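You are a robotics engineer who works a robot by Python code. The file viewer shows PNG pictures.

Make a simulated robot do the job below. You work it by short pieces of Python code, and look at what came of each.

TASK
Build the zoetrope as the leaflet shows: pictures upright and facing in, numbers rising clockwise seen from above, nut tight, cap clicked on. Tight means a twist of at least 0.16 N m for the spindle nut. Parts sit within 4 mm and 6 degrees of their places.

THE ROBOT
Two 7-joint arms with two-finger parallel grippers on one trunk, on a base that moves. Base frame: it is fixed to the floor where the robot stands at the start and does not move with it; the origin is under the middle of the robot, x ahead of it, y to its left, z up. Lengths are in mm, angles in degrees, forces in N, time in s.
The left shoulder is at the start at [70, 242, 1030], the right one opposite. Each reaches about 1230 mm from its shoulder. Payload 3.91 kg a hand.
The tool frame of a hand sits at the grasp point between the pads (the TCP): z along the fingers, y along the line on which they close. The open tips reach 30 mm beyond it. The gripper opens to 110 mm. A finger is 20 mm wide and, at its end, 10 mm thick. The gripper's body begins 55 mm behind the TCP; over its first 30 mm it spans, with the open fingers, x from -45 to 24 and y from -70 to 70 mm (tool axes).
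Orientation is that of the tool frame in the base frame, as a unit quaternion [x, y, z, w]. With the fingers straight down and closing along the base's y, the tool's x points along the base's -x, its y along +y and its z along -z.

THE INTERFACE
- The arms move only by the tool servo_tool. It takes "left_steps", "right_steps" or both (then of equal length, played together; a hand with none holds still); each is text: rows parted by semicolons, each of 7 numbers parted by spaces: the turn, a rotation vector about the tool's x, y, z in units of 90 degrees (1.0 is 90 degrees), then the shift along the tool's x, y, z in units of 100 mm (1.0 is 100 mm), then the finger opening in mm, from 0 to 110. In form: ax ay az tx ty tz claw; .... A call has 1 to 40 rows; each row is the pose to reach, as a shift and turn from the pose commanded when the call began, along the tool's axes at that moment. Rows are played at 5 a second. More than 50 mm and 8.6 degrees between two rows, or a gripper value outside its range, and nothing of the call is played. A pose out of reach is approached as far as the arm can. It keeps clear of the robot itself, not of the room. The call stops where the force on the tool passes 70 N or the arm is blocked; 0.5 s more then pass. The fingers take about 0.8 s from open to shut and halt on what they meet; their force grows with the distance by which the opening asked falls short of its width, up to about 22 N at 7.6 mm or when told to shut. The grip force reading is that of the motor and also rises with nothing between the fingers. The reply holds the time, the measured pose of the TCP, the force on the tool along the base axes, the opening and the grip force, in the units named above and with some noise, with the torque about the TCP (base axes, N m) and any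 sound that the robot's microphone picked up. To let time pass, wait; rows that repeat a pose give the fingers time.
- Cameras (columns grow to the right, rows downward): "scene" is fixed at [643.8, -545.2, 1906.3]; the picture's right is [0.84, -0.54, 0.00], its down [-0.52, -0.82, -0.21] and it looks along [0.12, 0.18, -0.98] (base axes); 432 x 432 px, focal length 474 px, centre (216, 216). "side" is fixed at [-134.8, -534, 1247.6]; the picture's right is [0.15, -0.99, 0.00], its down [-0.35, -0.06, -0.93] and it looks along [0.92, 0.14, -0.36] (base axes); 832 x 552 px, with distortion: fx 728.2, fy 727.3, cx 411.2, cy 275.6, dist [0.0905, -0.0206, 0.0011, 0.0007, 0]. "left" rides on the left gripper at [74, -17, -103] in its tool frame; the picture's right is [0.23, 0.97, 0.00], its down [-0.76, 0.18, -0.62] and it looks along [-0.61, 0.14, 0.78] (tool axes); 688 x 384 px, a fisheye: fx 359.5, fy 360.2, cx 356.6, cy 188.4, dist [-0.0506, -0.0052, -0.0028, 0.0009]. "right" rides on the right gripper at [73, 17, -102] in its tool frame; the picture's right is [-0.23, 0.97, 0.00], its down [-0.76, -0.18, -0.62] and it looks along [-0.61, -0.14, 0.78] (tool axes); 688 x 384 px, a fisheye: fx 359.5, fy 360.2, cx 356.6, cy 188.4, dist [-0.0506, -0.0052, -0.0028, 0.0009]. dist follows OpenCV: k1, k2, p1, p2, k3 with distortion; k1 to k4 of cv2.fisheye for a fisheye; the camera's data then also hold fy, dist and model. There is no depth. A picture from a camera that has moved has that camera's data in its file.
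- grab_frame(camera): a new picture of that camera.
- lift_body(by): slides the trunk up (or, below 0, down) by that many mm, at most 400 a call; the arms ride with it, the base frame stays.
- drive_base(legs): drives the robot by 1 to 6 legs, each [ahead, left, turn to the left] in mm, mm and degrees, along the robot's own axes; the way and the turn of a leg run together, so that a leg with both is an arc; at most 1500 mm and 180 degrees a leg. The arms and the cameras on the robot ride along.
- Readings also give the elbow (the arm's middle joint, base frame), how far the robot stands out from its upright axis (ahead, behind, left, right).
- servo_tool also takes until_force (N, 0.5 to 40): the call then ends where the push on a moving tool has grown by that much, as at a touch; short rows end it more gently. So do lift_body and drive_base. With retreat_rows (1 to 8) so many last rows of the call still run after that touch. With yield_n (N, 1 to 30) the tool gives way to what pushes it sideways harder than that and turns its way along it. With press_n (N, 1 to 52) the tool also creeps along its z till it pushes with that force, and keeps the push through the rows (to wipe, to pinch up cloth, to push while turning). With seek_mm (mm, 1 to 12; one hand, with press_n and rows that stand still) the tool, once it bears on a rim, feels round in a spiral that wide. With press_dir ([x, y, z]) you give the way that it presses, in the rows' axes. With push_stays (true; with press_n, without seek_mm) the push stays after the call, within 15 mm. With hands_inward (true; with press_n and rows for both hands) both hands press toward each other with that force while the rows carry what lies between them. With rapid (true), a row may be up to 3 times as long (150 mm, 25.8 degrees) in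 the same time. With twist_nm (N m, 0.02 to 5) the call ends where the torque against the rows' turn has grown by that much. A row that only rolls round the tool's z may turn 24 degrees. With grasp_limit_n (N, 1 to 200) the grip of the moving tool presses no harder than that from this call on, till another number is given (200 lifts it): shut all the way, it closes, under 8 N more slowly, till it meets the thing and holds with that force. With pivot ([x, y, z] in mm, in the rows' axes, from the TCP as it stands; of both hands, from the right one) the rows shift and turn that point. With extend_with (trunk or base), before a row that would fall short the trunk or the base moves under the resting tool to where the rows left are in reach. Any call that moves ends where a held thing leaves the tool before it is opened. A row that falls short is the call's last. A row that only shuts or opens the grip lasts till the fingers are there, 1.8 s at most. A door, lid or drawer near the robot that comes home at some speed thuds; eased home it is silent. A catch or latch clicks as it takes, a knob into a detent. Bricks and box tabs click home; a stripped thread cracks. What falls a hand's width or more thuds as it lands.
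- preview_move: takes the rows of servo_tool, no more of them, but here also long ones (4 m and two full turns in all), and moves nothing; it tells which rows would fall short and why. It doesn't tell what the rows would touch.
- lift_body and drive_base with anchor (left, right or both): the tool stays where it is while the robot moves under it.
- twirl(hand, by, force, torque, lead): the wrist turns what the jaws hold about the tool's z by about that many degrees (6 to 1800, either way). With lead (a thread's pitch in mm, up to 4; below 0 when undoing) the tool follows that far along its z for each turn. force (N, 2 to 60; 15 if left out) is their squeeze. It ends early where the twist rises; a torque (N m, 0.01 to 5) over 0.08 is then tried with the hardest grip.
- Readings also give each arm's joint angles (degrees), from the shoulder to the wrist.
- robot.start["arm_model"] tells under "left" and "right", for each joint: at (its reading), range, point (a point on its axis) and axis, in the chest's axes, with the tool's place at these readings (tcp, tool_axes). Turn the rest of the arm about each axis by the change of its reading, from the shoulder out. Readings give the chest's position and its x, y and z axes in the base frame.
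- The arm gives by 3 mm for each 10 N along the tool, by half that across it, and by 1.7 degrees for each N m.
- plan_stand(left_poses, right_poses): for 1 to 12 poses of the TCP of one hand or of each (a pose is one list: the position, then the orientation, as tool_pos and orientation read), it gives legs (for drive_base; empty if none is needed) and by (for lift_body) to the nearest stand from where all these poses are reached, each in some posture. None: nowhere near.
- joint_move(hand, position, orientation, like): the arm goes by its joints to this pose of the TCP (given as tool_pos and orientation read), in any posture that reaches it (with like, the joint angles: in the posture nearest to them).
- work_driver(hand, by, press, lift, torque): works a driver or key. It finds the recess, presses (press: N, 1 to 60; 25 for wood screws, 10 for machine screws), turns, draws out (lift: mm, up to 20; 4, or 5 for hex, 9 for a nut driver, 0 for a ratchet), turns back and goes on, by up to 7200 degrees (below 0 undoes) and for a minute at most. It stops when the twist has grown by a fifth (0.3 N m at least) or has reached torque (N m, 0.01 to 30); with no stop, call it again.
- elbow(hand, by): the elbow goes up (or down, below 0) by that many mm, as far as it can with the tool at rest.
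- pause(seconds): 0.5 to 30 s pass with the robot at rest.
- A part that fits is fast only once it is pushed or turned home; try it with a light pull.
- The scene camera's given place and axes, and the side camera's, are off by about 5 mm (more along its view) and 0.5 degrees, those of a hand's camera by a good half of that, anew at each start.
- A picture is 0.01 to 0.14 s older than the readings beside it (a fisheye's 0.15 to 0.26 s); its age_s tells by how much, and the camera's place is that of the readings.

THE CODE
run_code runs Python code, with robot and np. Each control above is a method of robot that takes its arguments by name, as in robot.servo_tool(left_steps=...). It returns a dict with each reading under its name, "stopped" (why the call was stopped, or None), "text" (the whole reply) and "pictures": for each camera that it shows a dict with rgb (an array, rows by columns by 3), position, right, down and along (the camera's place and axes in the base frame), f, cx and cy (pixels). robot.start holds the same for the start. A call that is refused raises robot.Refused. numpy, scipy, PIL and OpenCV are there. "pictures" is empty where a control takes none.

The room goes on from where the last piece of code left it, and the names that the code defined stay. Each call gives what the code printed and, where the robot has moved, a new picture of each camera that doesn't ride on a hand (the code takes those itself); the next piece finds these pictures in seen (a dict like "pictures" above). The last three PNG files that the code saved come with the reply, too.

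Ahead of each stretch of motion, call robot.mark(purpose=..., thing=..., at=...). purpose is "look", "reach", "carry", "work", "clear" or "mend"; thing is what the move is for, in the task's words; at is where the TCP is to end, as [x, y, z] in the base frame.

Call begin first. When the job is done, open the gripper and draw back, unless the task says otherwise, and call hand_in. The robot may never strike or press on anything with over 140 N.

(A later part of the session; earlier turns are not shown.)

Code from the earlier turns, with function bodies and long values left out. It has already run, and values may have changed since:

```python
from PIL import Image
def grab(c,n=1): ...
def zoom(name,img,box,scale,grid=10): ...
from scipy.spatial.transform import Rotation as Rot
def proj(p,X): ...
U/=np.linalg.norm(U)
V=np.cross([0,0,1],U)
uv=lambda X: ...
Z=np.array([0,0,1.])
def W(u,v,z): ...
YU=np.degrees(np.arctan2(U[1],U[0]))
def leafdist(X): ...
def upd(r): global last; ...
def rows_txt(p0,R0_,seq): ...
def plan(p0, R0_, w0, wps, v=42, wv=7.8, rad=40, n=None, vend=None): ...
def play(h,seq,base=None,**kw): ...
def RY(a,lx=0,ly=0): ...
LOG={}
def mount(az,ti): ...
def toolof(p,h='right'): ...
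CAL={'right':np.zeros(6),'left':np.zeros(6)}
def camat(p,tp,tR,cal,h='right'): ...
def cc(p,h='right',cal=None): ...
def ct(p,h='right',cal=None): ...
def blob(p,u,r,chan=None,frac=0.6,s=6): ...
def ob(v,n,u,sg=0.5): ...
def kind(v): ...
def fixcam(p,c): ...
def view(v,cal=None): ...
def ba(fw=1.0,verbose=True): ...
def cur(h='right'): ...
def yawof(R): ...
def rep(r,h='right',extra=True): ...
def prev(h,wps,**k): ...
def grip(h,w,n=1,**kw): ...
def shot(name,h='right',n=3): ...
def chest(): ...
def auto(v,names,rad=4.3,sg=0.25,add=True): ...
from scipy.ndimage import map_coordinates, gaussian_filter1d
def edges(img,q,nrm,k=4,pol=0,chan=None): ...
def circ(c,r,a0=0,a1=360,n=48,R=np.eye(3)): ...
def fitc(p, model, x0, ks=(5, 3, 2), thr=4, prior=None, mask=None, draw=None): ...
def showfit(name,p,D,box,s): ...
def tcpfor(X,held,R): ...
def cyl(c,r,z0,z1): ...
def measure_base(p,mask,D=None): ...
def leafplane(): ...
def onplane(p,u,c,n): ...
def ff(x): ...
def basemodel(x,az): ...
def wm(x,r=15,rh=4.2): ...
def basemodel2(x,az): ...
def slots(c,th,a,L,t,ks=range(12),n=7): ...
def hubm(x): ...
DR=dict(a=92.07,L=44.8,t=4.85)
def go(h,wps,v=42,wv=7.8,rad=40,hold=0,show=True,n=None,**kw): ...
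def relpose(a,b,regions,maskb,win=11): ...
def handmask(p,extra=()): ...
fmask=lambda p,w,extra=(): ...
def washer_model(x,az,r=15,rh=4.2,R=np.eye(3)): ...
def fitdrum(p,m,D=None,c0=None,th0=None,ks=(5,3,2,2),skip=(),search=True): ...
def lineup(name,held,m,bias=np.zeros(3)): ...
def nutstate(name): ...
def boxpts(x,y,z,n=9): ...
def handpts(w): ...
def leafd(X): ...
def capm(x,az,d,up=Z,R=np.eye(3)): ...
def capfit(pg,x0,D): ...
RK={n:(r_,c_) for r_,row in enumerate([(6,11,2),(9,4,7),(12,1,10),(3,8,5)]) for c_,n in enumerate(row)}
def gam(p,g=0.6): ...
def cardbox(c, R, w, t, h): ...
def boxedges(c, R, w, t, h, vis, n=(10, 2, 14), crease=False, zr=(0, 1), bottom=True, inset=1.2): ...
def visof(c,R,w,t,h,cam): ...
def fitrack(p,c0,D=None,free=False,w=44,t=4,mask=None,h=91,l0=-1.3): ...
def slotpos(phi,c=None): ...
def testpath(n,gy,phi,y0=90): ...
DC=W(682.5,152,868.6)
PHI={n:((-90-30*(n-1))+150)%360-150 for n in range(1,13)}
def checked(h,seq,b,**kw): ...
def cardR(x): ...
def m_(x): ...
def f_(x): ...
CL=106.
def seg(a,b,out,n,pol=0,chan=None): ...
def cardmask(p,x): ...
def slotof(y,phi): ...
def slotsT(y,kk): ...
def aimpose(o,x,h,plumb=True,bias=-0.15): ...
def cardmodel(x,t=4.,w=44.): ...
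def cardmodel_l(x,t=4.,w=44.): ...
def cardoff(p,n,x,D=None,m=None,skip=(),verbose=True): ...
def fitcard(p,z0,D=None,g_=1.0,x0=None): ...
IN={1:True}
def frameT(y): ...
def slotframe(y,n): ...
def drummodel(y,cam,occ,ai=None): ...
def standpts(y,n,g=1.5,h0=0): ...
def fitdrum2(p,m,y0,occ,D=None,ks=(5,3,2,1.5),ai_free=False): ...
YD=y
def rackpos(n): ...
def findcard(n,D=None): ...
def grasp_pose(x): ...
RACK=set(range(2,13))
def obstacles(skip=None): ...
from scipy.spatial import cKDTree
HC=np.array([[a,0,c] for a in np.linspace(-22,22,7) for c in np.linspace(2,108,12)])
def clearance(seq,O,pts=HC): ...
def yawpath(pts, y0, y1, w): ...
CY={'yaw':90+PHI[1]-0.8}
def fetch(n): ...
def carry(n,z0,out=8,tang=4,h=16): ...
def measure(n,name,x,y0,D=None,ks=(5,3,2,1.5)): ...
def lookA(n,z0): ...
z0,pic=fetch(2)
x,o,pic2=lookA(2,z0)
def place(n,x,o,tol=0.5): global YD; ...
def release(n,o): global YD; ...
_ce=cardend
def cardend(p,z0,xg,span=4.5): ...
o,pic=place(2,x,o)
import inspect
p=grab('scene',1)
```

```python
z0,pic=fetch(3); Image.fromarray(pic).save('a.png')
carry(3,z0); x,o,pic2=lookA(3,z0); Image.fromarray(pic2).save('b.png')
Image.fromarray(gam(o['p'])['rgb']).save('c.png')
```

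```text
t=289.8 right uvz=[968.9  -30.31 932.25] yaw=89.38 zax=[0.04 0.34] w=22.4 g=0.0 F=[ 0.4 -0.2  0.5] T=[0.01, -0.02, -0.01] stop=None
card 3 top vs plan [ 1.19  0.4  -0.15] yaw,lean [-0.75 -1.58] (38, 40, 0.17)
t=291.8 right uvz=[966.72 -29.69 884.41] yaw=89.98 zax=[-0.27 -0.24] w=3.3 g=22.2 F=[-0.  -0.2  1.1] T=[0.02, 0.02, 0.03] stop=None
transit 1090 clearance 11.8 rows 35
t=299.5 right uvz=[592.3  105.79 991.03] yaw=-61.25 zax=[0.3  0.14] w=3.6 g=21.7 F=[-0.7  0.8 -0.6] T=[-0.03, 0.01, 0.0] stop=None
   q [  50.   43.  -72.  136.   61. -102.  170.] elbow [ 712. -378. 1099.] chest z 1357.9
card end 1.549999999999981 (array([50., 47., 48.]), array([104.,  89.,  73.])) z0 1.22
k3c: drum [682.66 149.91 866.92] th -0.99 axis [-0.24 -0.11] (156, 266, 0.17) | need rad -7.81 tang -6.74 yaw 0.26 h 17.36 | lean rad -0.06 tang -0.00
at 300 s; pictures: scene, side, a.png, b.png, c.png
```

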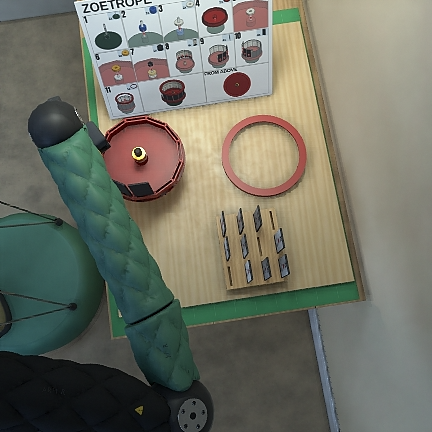

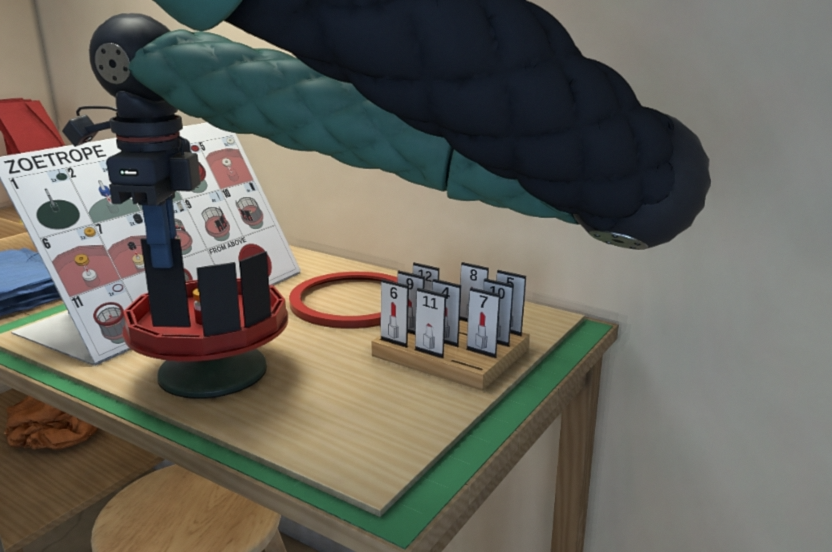

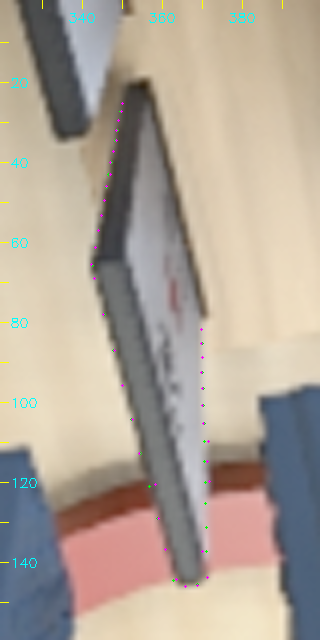

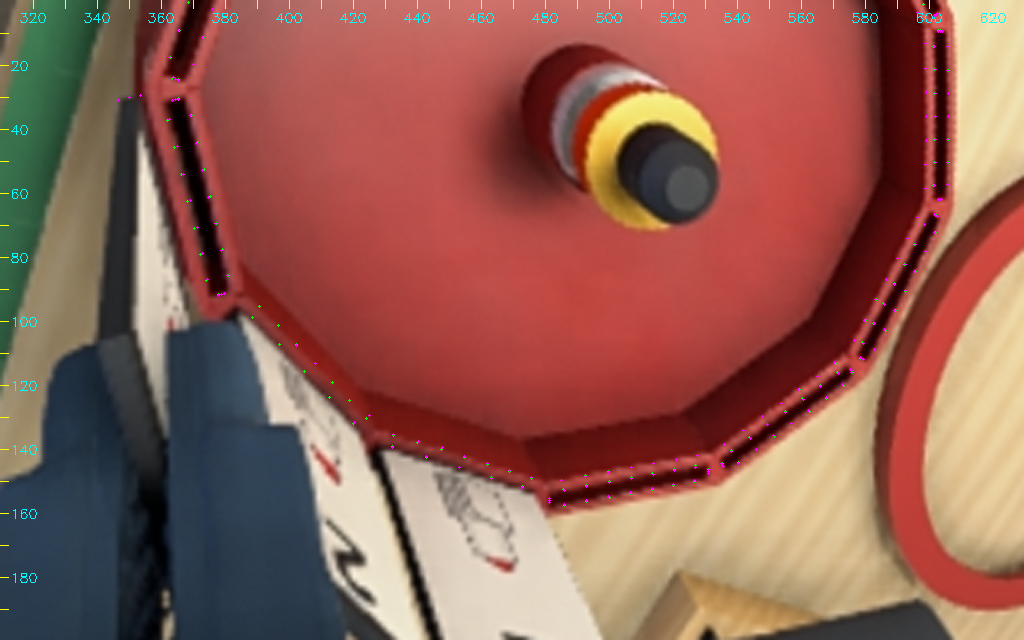

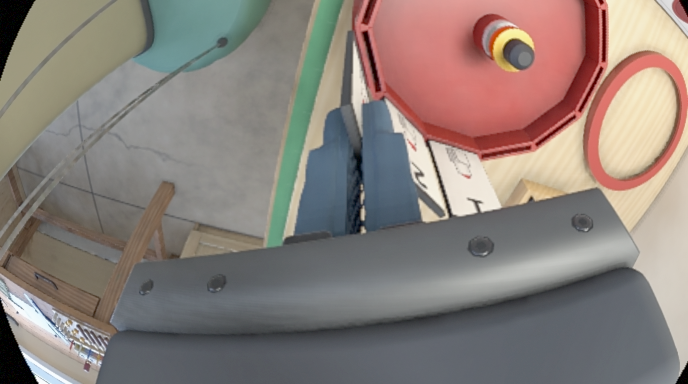

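```python
def place(n,x,o,tol=0.6,gain=0.7):
    global YD
    R=Rot.from_rotvec(o['up']*o['dyaw'],degrees=True).as_matrix()@o['tR']
    rel=np.cross(-o['Rc'][:,2],o['up'])
    if np.degrees(np.linalg.norm(rel))>1.2: R=Rot.from_rotvec(rel*0.7).as_matrix()@R
    t=o['s']+o['up']*3.5+o['e']*0.3+o['tg']*0.2-R@(x[:3]+[0,0,CL])
    go('right',[(t,R,0)],v=8,hold=1,show=False)
    o=measure(n,f'k{n}d',x,o['y'])
    for j in range(3):
        if max(abs(o['rad']),abs(o['tan']))<tol or o['h']<1.2: break
        go('right',[(o['tp']+gain*(o['e']*o['rad']+o['tg']*o['tan'])-o['up']*min(0.8,o['h']-1.5),o['tR'],0)],n=2,hold=1,show=False)
        o=measure(n,f'k{n}e',x,o['y'],ks=(3,2,2,1.5))
    oB=o
    dn=o['Rc'][:,2]; a=o['tp']+gain*(o['e']*o['rad']+o['tg']*o['tan'])
    seq=[(a+dn*d,o['tR'],0) for d in [0.3]+[q for q in(1.5,3,4.5,6,8,10.5,14,18,22) if q<o['h']+19]+[o['h']+20,o['h']+21.2]]
    r=play('right',seq+[seq[-1]],base=(o['tp'],o['tR']),until_force=6); rep(r,extra=False)
    o=measure(n,f'k{n}f',x,o['y'])
    pic=np.hstack([zoom(None,gam(oB['p'])['rgb'],(330,10,390,110),6.4),zoom(None,gam(o['p'])['rgb'],(330,10,390,110),6.4)])
    if o['h']<-19: release(n,o)
    else: print('NOT HOME')
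    return o,pic
o,pic3=place(3,x,o); Image.fromarray(pic3).save('a.png')
```

```text
k3d: drum [683.54 151.29 869.41] th -0.91 axis [-0.12 -0.07] (129, 266, 0.17) | need rad -1.28 tang 0.79 yaw -0.33 h 2.40 | lean rad -0.07 tang -0.05
k3e: drum [682.3  151.22 867.53] th -0.87 axis [ 0.09 -0.16] (127, 266, 0.18) | need rad -0.04 tang 0.67 yaw -0.30 h 1.76 | lean rad -0.17 tang -0.22
k3e: drum [683.52 151.49 868.68] th -0.96 axis [-0.13 -0.08] (131, 266, 0.14) | need rad 0.19 tang -0.72 yaw -0.31 h 1.07 | lean rad -0.14 tang -0.17
t=305.1 right uvz=[603.64 105.46 954.32] yaw=-60.65 zax=[0.14 0.03] w=3.6 g=22.0 F=[-0.2 -0.8  1. ] T=[-0.03, 0.03, 0.0] stop=None
k3f: drum [683.18 152.09 867.72] th -0.94 axis [0.03 0.11] (131, 266, 0.19) | need rad -0.00 tang 0.62 yaw -0.29 h -20.74 | lean rad -0.21 tang 0.04
t=305.9 right uvz=[603.96 104.48 954.84] yaw=-60.69 zax=[ 0.04 -0.1 ] w=22.4 g=0.1 F=[ 0.3 -0.1  0.3] T=[0.03, -0.02, -0.01] stop=None
after: drum [682.96 150.32 868.82] -0.76 [ 0.05 -0.15] (128, 246, 0.17)
at 306 s; pictures: scene, side, a.png
```

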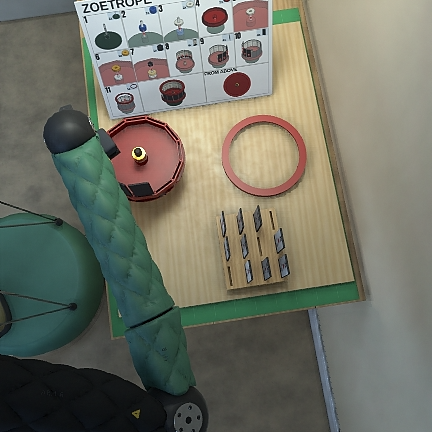

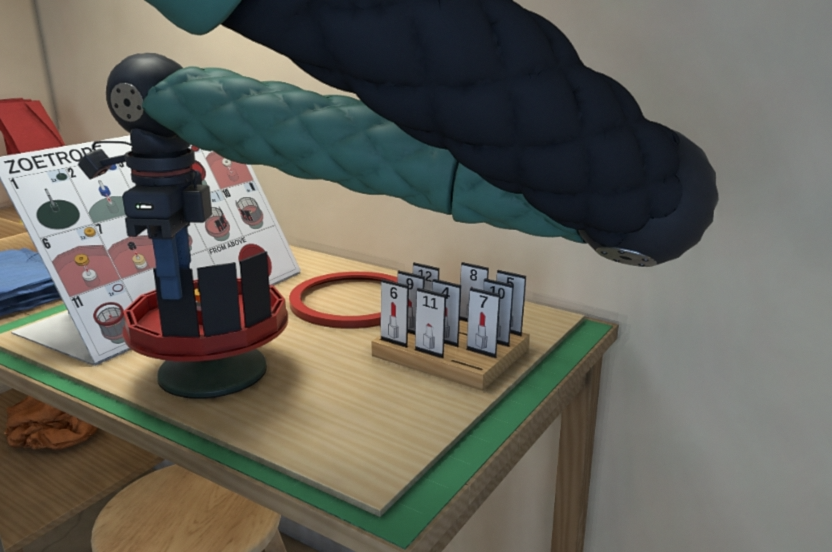

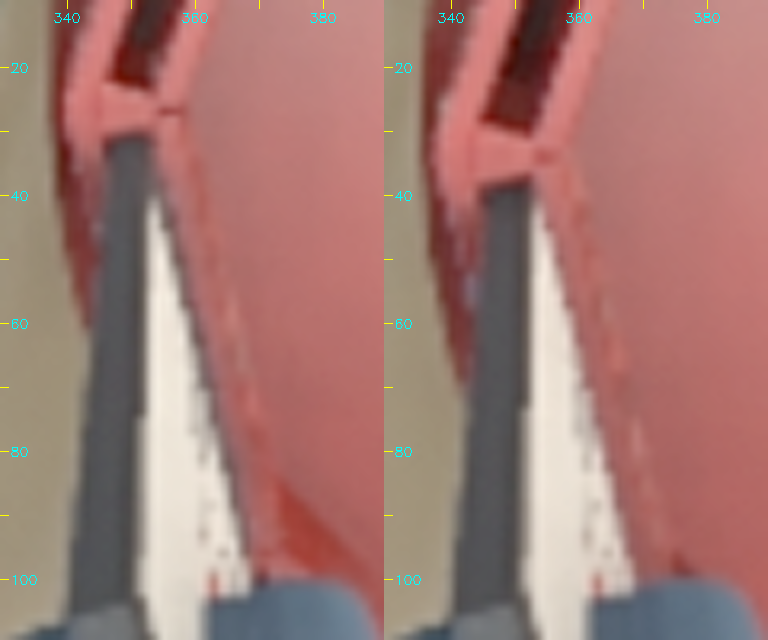

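```python
z0,pic=fetch(4); Image.fromarray(pic).save('a.png')
carry(4,z0); x,o,pic2=lookA(4,z0); Image.fromarray(pic2).save('b.png')
Image.fromarray(gam(o['p'])['rgb']).save('c.png')
```

```text
t=312.0 right uvz=[886.85 -86.66 932.4 ] yaw=89.68 zax=[-0.04  0.09] w=22.4 g=0.1 F=[ 0.2  0.1 -0.4] T=[0.0, -0.01, 0.02] stop=None
card 4 top vs plan [-0.17  0.06  0.19] yaw,lean [-0.18 -1.78] (40, 40, 0.14)
t=313.9 right uvz=[886.97 -86.61 885.6 ] yaw=89.53 zax=[0.32 0.08] w=3.3 g=21.9 F=[ 0.8 -0.8  0.7] T=[0.05, 0.05, 0.03] stop=None
transit 1090 clearance 12.0 rows 39
t=322.4 right uvz=[582.61 155.56 991.96] yaw=-90.69 zax=[-0.25  0.25] w=3.6 g=22.5 F=[-0.1 -0.2  0. ] T=[0.0, -0.01, -0.01] stop=None
   q [  69.   39.  -92.  132.   68.  -90. -152.] elbow [ 777. -308. 1198.] chest z 1355.8
card end 2.099999999999979 (array([57., 50., 48.]), array([62., 91., 65.])) z0 1.59
k4c: drum [683.06 150.51 867.78] th -0.64 axis [-0.27 -0.22] (139, 251, 0.16) | need rad -8.98 tang -6.55 yaw 0.05 h 17.04 | lean rad 0.52 tang 0.02
at 322 s; pictures: scene, side, a.png, b.png, c.png
```

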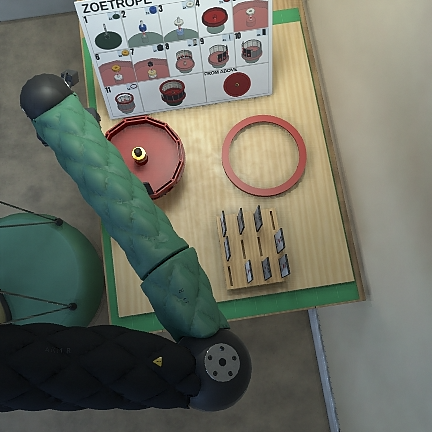

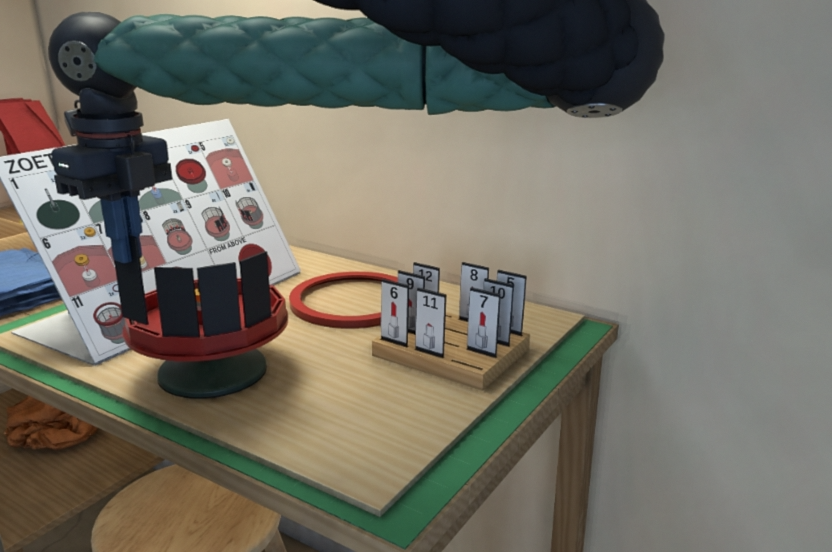

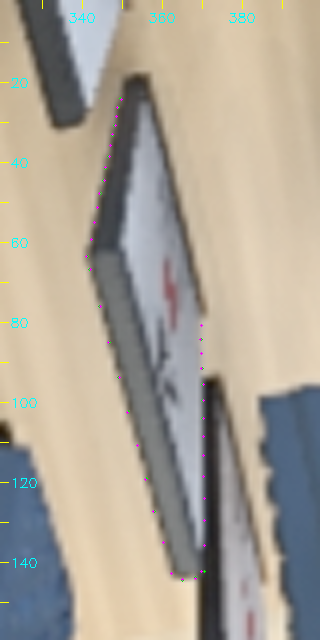

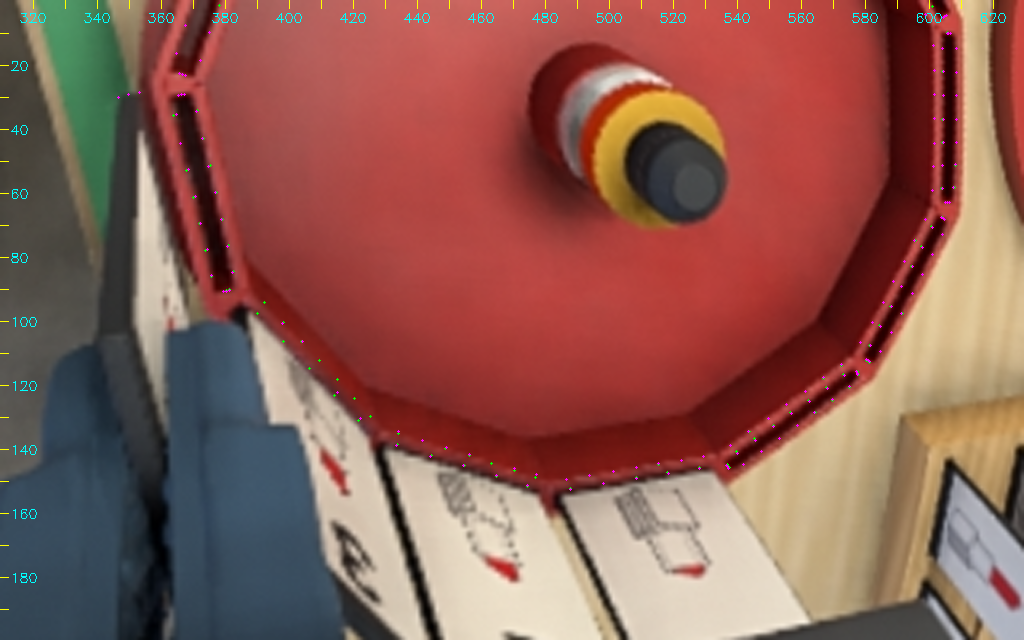

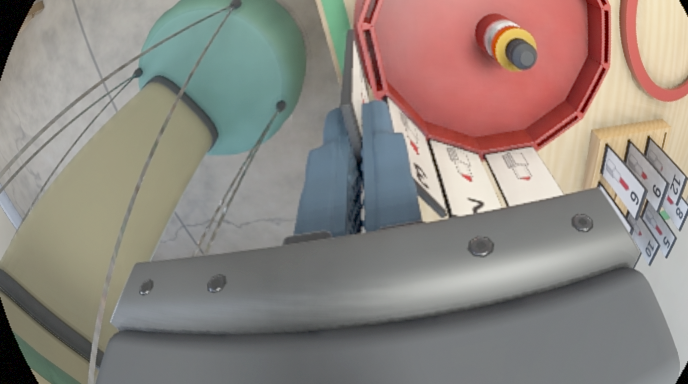

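```python
def place(n,x,o,tol=0.6,gain=0.7):
    global YD
    R=Rot.from_rotvec(o['up']*o['dyaw'],degrees=True).as_matrix()@o['tR']
    rel=np.cross(-o['Rc'][:,2],o['up'])
    if np.degrees(np.linalg.norm(rel))>1.2: R=Rot.from_rotvec(rel*0.7).as_matrix()@R
    t=o['s']+o['up']*4+o['e']*0.5+o['tg']*0.0-R@(x[:3]+[0,0,CL])
    go('right',[(t,R,0)],v=8,hold=1,show=False)
    o=measure(n,f'k{n}d',x,o['y'])
    for j in range(3):
        if max(abs(o['rad']),abs(o['tan'])*0.75)<tol or o['h']<1.2: break
        go('right',[(o['tp']+gain*(o['e']*o['rad']+o['tg']*o['tan'])-o['up']*min(0.8,o['h']-1.5),o['tR'],0)],n=2,hold=1,show=False)
        o=measure(n,f'k{n}e',x,o['y'],ks=(3,2,2,1.5))
    oB=o
    dn=o['Rc'][:,2]; a=o['tp']+gain*(o['e']*o['rad']+o['tg']*o['tan'])
    seq=[(a+dn*d,o['tR'],0) for d in [0.3]+[q for q in(1.5,3,4.5,6,8,10.5,14,18,22) if q<o['h']+19]+[o['h']+20,o['h']+21.2]]
    r=play('right',seq+[seq[-1]],base=(o['tp'],o['tR']),until_force=6); rep(r,extra=False)
    o=measure(n,f'k{n}f',x,o['y'])
    pic=np.hstack([zoom(None,gam(oB['p'])['rgb'],(330,10,390,110),6.4),zoom(None,gam(o['p'])['rgb'],(330,10,390,110),6.4)])
    if o['h']<-19: release(n,o)
    else: print('NOT HOME')
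    return o,pic
o,pic3=place(4,x,o); Image.fromarray(pic3).save('a.png')
```

```text
k4d: drum [683.15 150.1  868.72] th -0.67 axis [-0.3 -0.1] (111, 251, 0.18) | need rad -0.66 tang 1.35 yaw 0.02 h 4.75 | lean rad 0.38 tang 0.02
k4e: drum [682.05 150.3  869.03] th -0.71 axis [-0.31 -0.15] (109, 251, 0.17) | need rad 0.57 tang 0.92 yaw -0.00 h 4.13 | lean rad 0.38 tang -0.02
k4e: drum [682.7  151.65 866.52] th -0.65 axis [-0.43 -0.2 ] (110, 251, 0.18) | need rad -0.11 tang 0.20 yaw 0.04 h 3.63 | lean rad 0.48 tang -0.07
t=328.3 right uvz=[589.63 149.32 954.05] yaw=-90.78 zax=[-0.19  0.09] w=3.6 g=22.1 F=[ 0.4 -0.   0.2] T=[-0.02, 0.02, -0.01] stop=None
k4f: drum [681.43 150.24 868.48] th -1.38 axis [-1.09 -0.05] (115, 251, 0.17) | need rad -0.62 tang 0.90 yaw -0.60 h -20.25 | lean rad 1.28 tang 0.01
t=329.2 right uvz=[589.53 149.08 953.74] yaw=-90.77 zax=[-0.22  0.03] w=22.4 g=0.0 F=[ 0.3  0.3 -0.2] T=[0.0, 0.0, 0.0] stop=None
after: drum [680.73 149.96 868.32] -0.69 [-0.97 -0.8 ] (113, 231, 0.2)
at 329 s; pictures: scene, side, a.png
```

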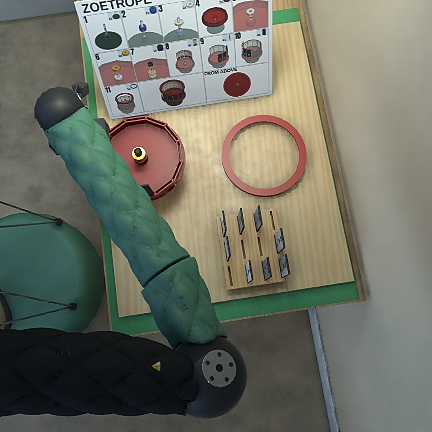

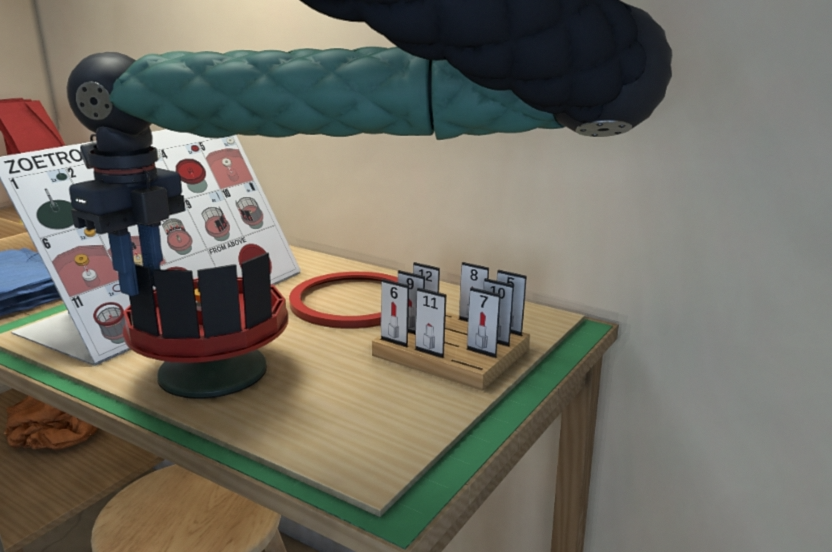

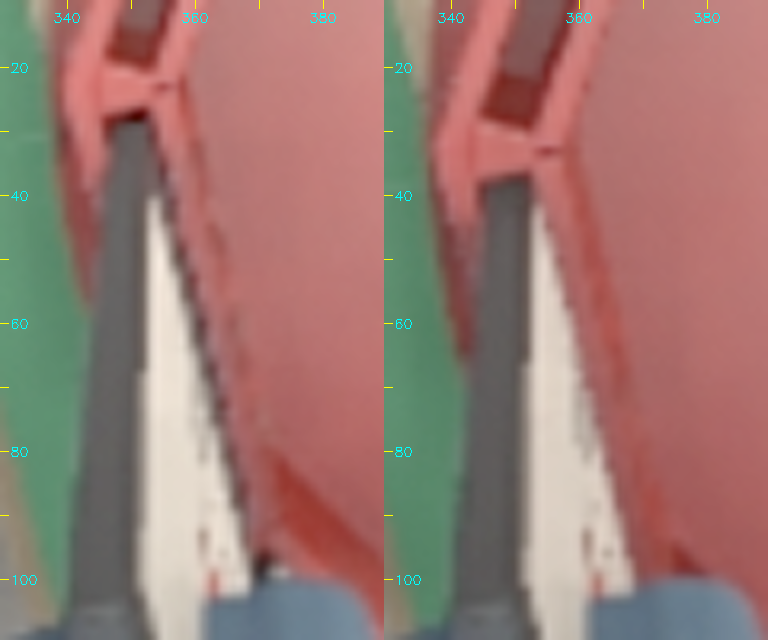

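```python
z0,pic=fetch(5); Image.fromarray(pic).save('a.png')
carry(5,z0); x,o,pic2=lookA(5,z0); Image.fromarray(pic2).save('b.png')
Image.fromarray(gam(o['p'])['rgb']).save('c.png')
```

```text
t=335.9 right uvz=[ 970.53 -143.35  930.63] yaw=90.19 zax=[0.03 0.33] w=22.4 g=0.1 F=[-0.2  0.5 -0.7] T=[-0.02, 0.02, 0.02] stop=None
card 5 top vs plan [-1.03  0.46  0.28] yaw,lean [-0.39 -1.64] (35, 40, 0.14)
t=337.9 right uvz=[ 966.36 -145.11  887.12] yaw=89.71 zax=[-0.23 -0.24] w=3.4 g=22.5 F=[0.7 0.5 0.1] T=[0.03, 0.03, -0.01] stop=None
transit 1090 clearance 12.6 rows 35
t=345.8 right uvz=[598.58 206.02 989.86] yaw=-120.78 zax=[0.64 0.28] w=3.4 g=22.2 F=[ 0.2  0.3 -0.2] T=[0.01, 0.01, 0.05] stop=None
   q [  68.   34.  -89.  127.   67.  -92. -123.] elbow [ 777. -264. 1182.] chest z 1356.7
card end 1.84999999999998 (array([65., 58., 57.]), array([193., 169., 138.])) z0 2.41
k5c: drum [681.86 150.01 866.99] th -0.51 axis [-1.28 -0.69] (120, 236, 0.22) | need rad -7.29 tang -9.23 yaw 0.27 h 15.59 | lean rad 0.34 tang -0.68
at 346 s; pictures: scene, side, a.png, b.png, c.png
```

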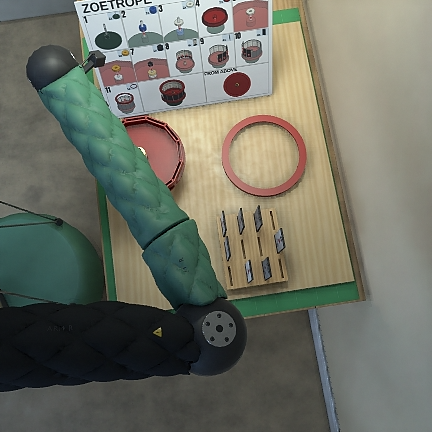

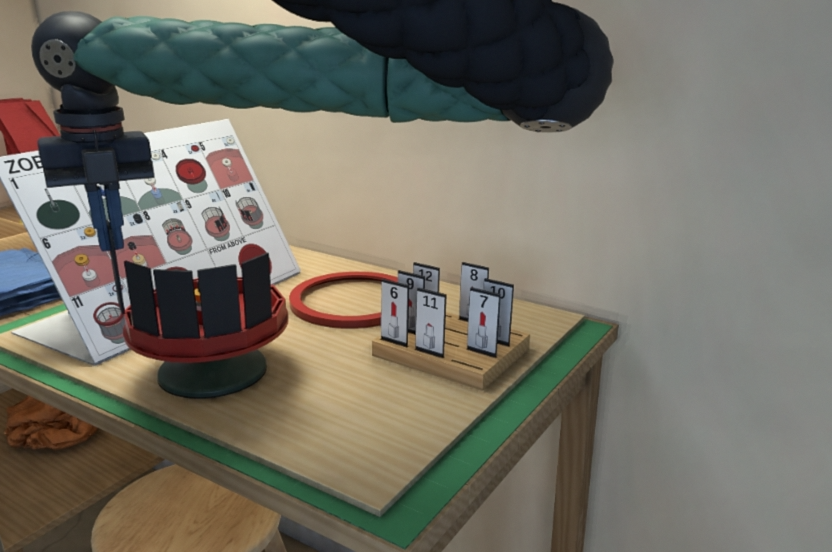

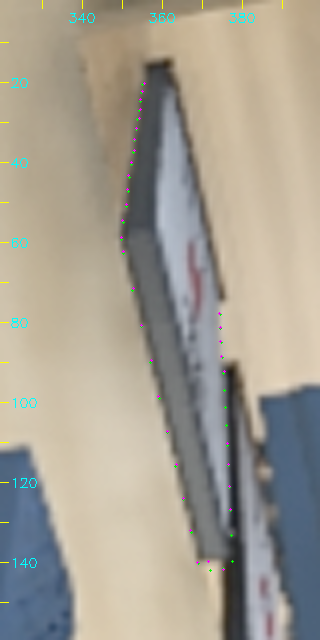

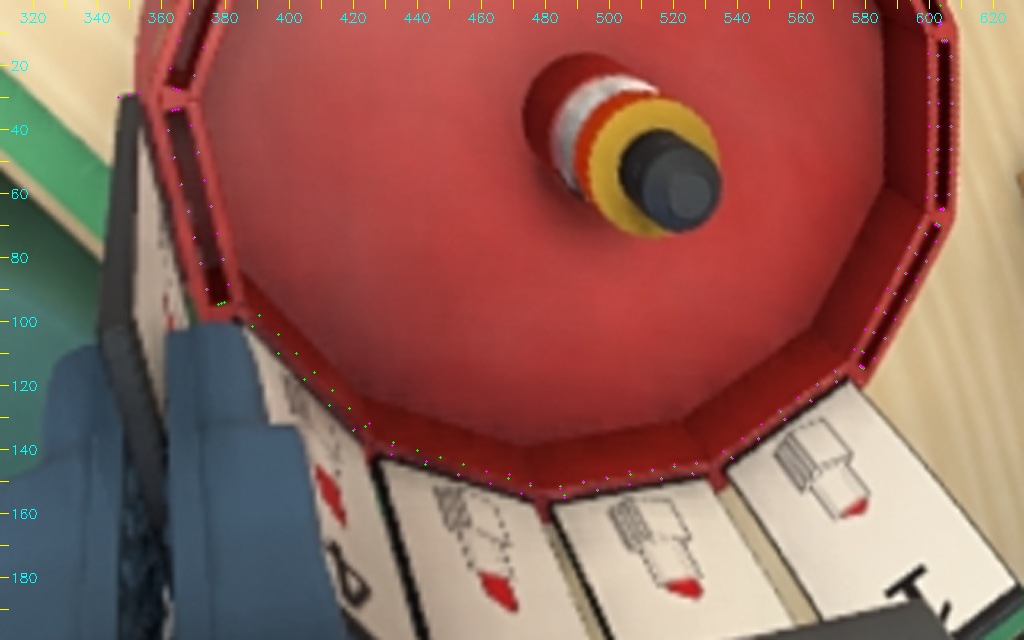

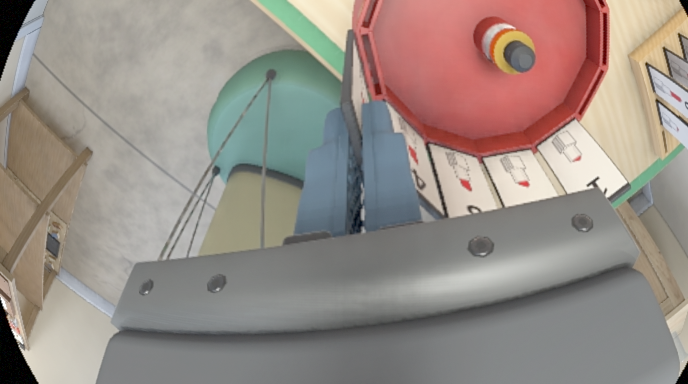

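```python
o,pic3=place(5,x,o); Image.fromarray(pic3).save('a.png')
```

```text
k5d: drum [683.8  150.67 868.74] th -0.67 axis [-1.28 -0.72] (89, 236, 0.22) | need rad -0.67 tang 1.27 yaw 0.18 h 3.80 | lean rad 0.22 tang -0.61
k5e: drum [682.92 150.92 866.87] th -0.61 axis [-1.34 -0.61] (94, 236, 0.25) | need rad -0.21 tang 0.41 yaw 0.24 h 3.87 | lean rad 0.38 tang -0.58
t=351.4 right uvz=[601.16 195.59 954.29] yaw=-120.86 zax=[0.65 0.24] w=3.4 g=22.2 F=[ 0.1 -0.2  1.8] T=[-0.03, 0.02, 0.03] stop=stopped in row 13 (right hand): the force on the tool changed by as much as was asked; the commanded pose now lies on the row's line, as far along as the tool got
    ["stopped in row 13 (right hand): the force on the tool changed by as much as was asked; the commanded pose now lies on the row's line, as far along as the tool got"]
k5f: drum [682.64 150.42 867.73] th -1.58 axis [-1.17  0.85] (96, 236, 0.19) | need rad -0.89 tang 1.27 yaw -0.71 h -19.50 | lean rad 1.01 tang 0.65
t=352.0 right uvz=[601.23 197.36 954.33] yaw=-120.86 zax=[0.67 0.17] w=22.2 g=0.1 F=[0.2 0.5 1.1] T=[0.0, -0.02, 0.02] stop=None
after: drum [683.26 152.27 868.16] -1.01 [-1.16 -0.12] (90, 216, 0.17)
at 352 s; pictures: scene, side, a.png
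```

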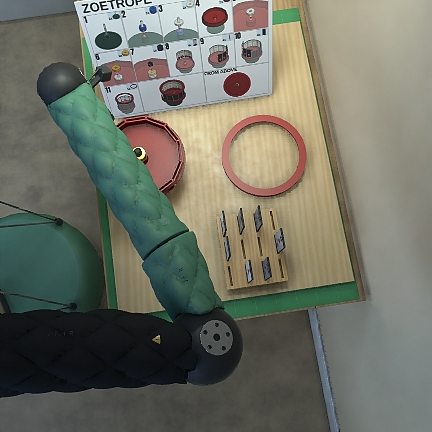

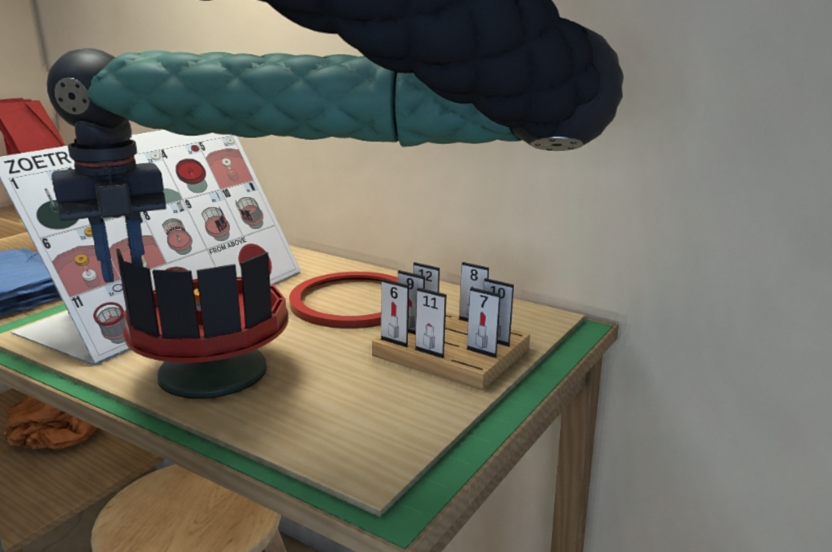

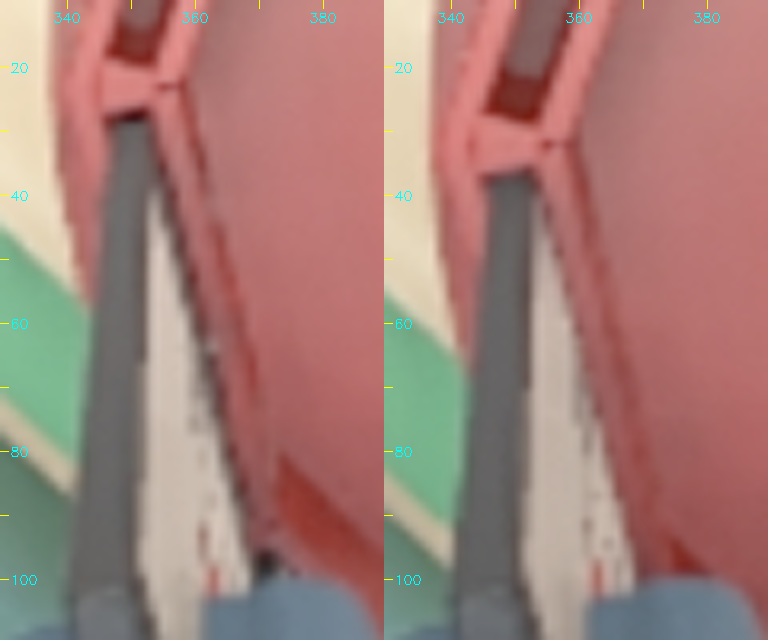

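```python
print('CL',CL,DR)
pics=[]
for n in (2,3,4,5):
    p=LOG[f'k{n}g']; pw=cc(p)
    y,i=fitdrum2(p,fmask(p,22),np.r_[DC,YD[3],0,0],tuple(k for k in IN if k<=n))
    s,e,tg,up=slotframe(y,n)
    pts=np.array([s+tg*a+e*b+up*84 for a in(-22,22) for b in(-2,2)]+[s+tg*a+e*b for a in(-22,22) for b in(-2,2)])
    im=showfit(None,gam(p),[(proj(pw,pts),np.zeros((0,2)))],(310,20,400,200),3.5)
    pics.append(im); print(n,uv(y[:3]),uv(toolof(p)[0]))
Image.fromarray(np.hstack(pics)).save('a.png')
p=view('side'); zoom('b.png',gam(p)['rgb'],(90,220,310,380),5)
```

```text
CL 106.0 {'a': 92.07, 'L': 44.8, 't': 4.85, 'ai': np.float64(86.68713055010085)}
2 [684.59 151.94 867.85] [638.09  72.31 954.71]
3 [682.96 150.32 868.82] [603.96 104.48 954.84]
4 [681.56 150.97 868.4 ] [589.53 149.08 953.74]
5 [683.39 152.33 868.22] [601.23 197.36 954.33]
at 352 s; pictures: a.png, b.png
```

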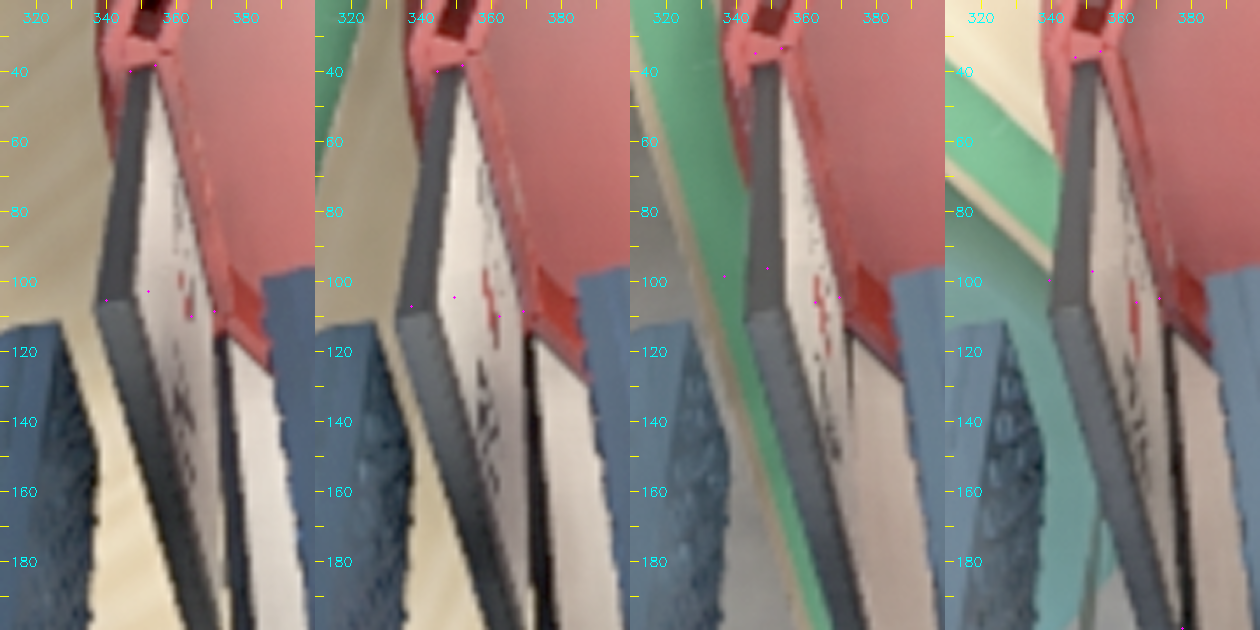

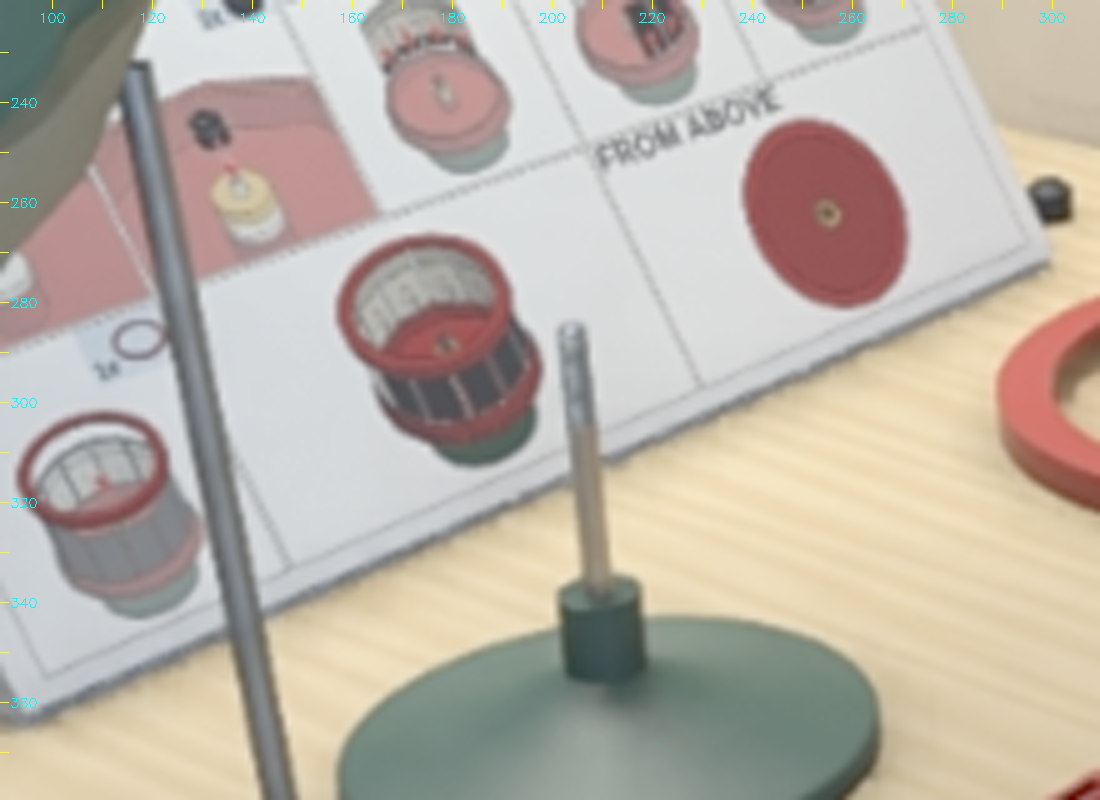

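```python
s=grab('side',4); S=fixcam(s,CAL['side'])
D=[]
for n in IN:
    o_,e,tg,up=slotframe(YD,n)
    D.append((proj(S,[o_+tg*a+e*2+up*h for a in(-22,22) for h in(0,84)]),np.zeros((0,2))))
Image.fromarray(showfit(None,gam(S),D,(90,230,300,370),5.5)).save('a.png')
```

```text
at 352 s; pictures: a.png
```

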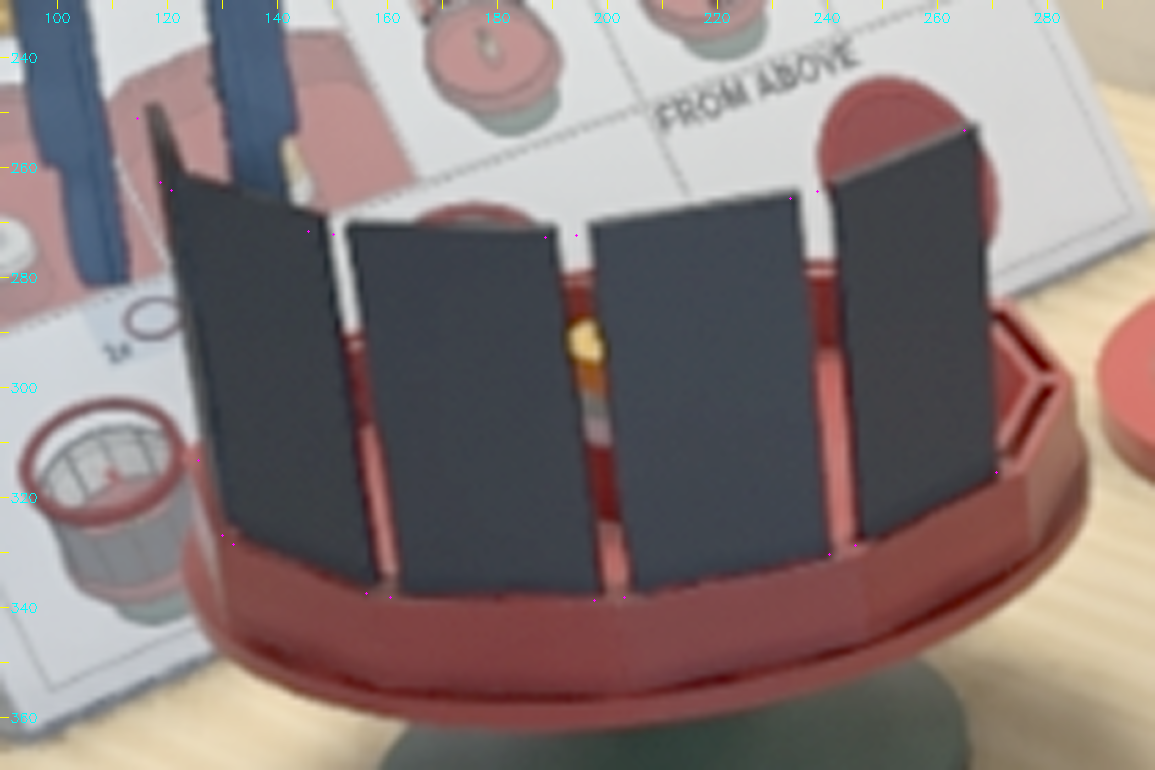

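```python
z0,pic=fetch(6); Image.fromarray(pic).save('a.png')
carry(6,z0); x,o,pic2=lookA(6,z0); Image.fromarray(pic2).save('b.png')
Image.fromarray(gam(o['p'])['rgb']).save('c.png')
```

```text
t=357.9 right uvz=[846.64 -30.19 932.44] yaw=89.52 zax=[0.  0.5] w=22.2 g=0.1 F=[ 0.5 -0.4  0.1] T=[0.03, 0.0, 0.01] stop=None
card 6 top vs plan [ 0.92 -0.27 -0.19] yaw,lean [-0.79 -1.77] (38, 40, 0.11)
t=359.9 right uvz=[847.76 -28.27 884.38] yaw=89.61 zax=[ 0.01 -0.09] w=3.2 g=21.7 F=[-0.8  0.2  0.3] T=[0.04, 0.1, -0.05] stop=None
transit 1030 clearance 12.2 rows 28
t=366.6 right uvz=[634.44 238.22 991.  ] yaw=-150.57 zax=[0.55 0.01] w=3.3 g=22.6 F=[ 0.5 -1.1 -0.5] T=[-0.01, 0.0, 0.0] stop=None
   q [ 67.  32. -85. 121.  68. -94. -98.] elbow [ 779. -246. 1172.] chest z 1355.3
card end 0.9999999999999829 (array([55., 48., 46.]), array([168., 141., 119.])) z0 1.05
k6c: drum [682.12 150.82 868.86] th -0.55 axis [-1.69 -0.75] (86, 221, 0.17) | need rad -7.10 tang -3.86 yaw 0.01 h 15.30 | lean rad -0.08 tang -1.36
at 367 s; pictures: scene, side, a.png, b.png, c.png
```

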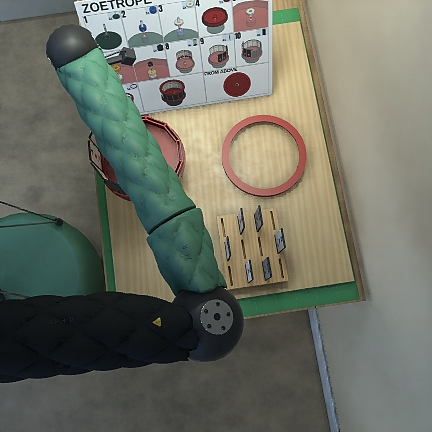

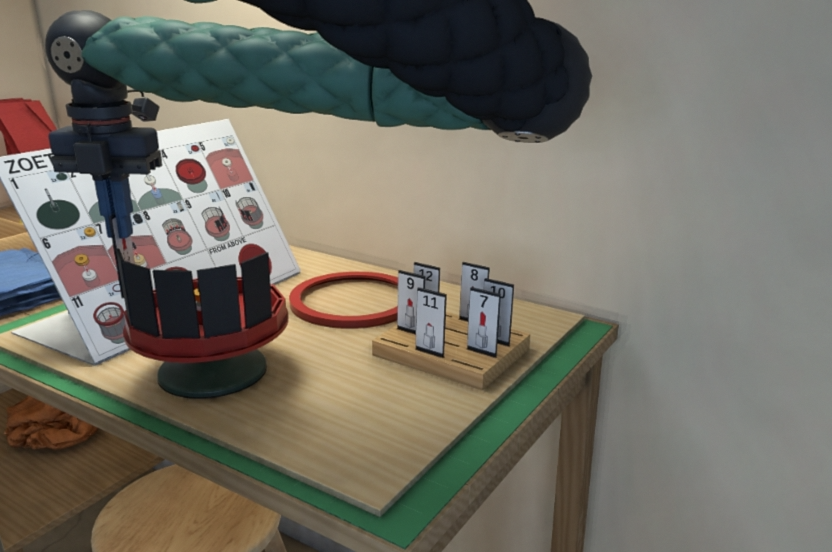

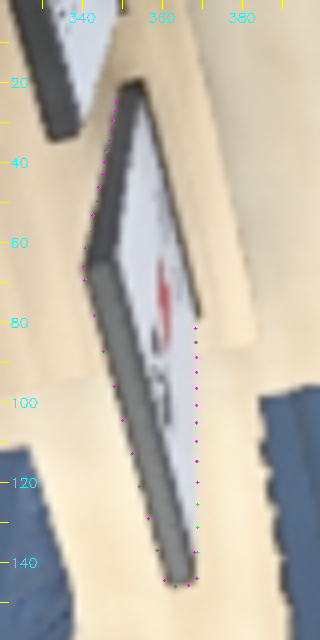

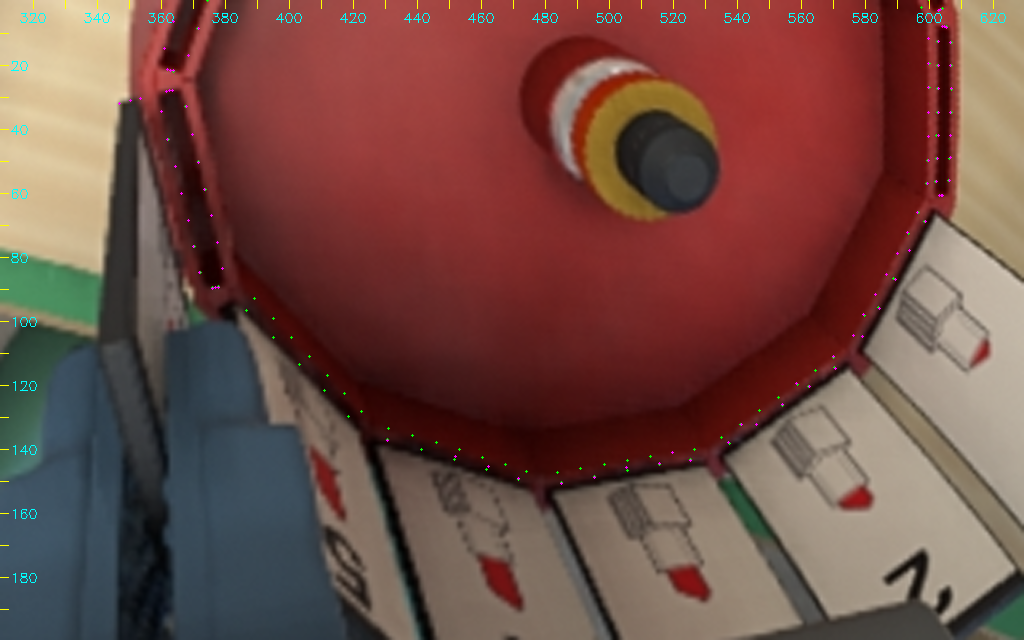

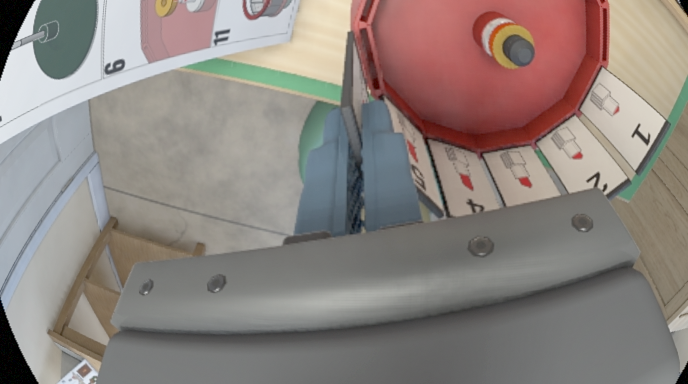

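```python
zoom('a.png',gam(o['p'])['rgb'],(380,80,620,180),5)
```

```text
at 367 s; pictures: a.png
```

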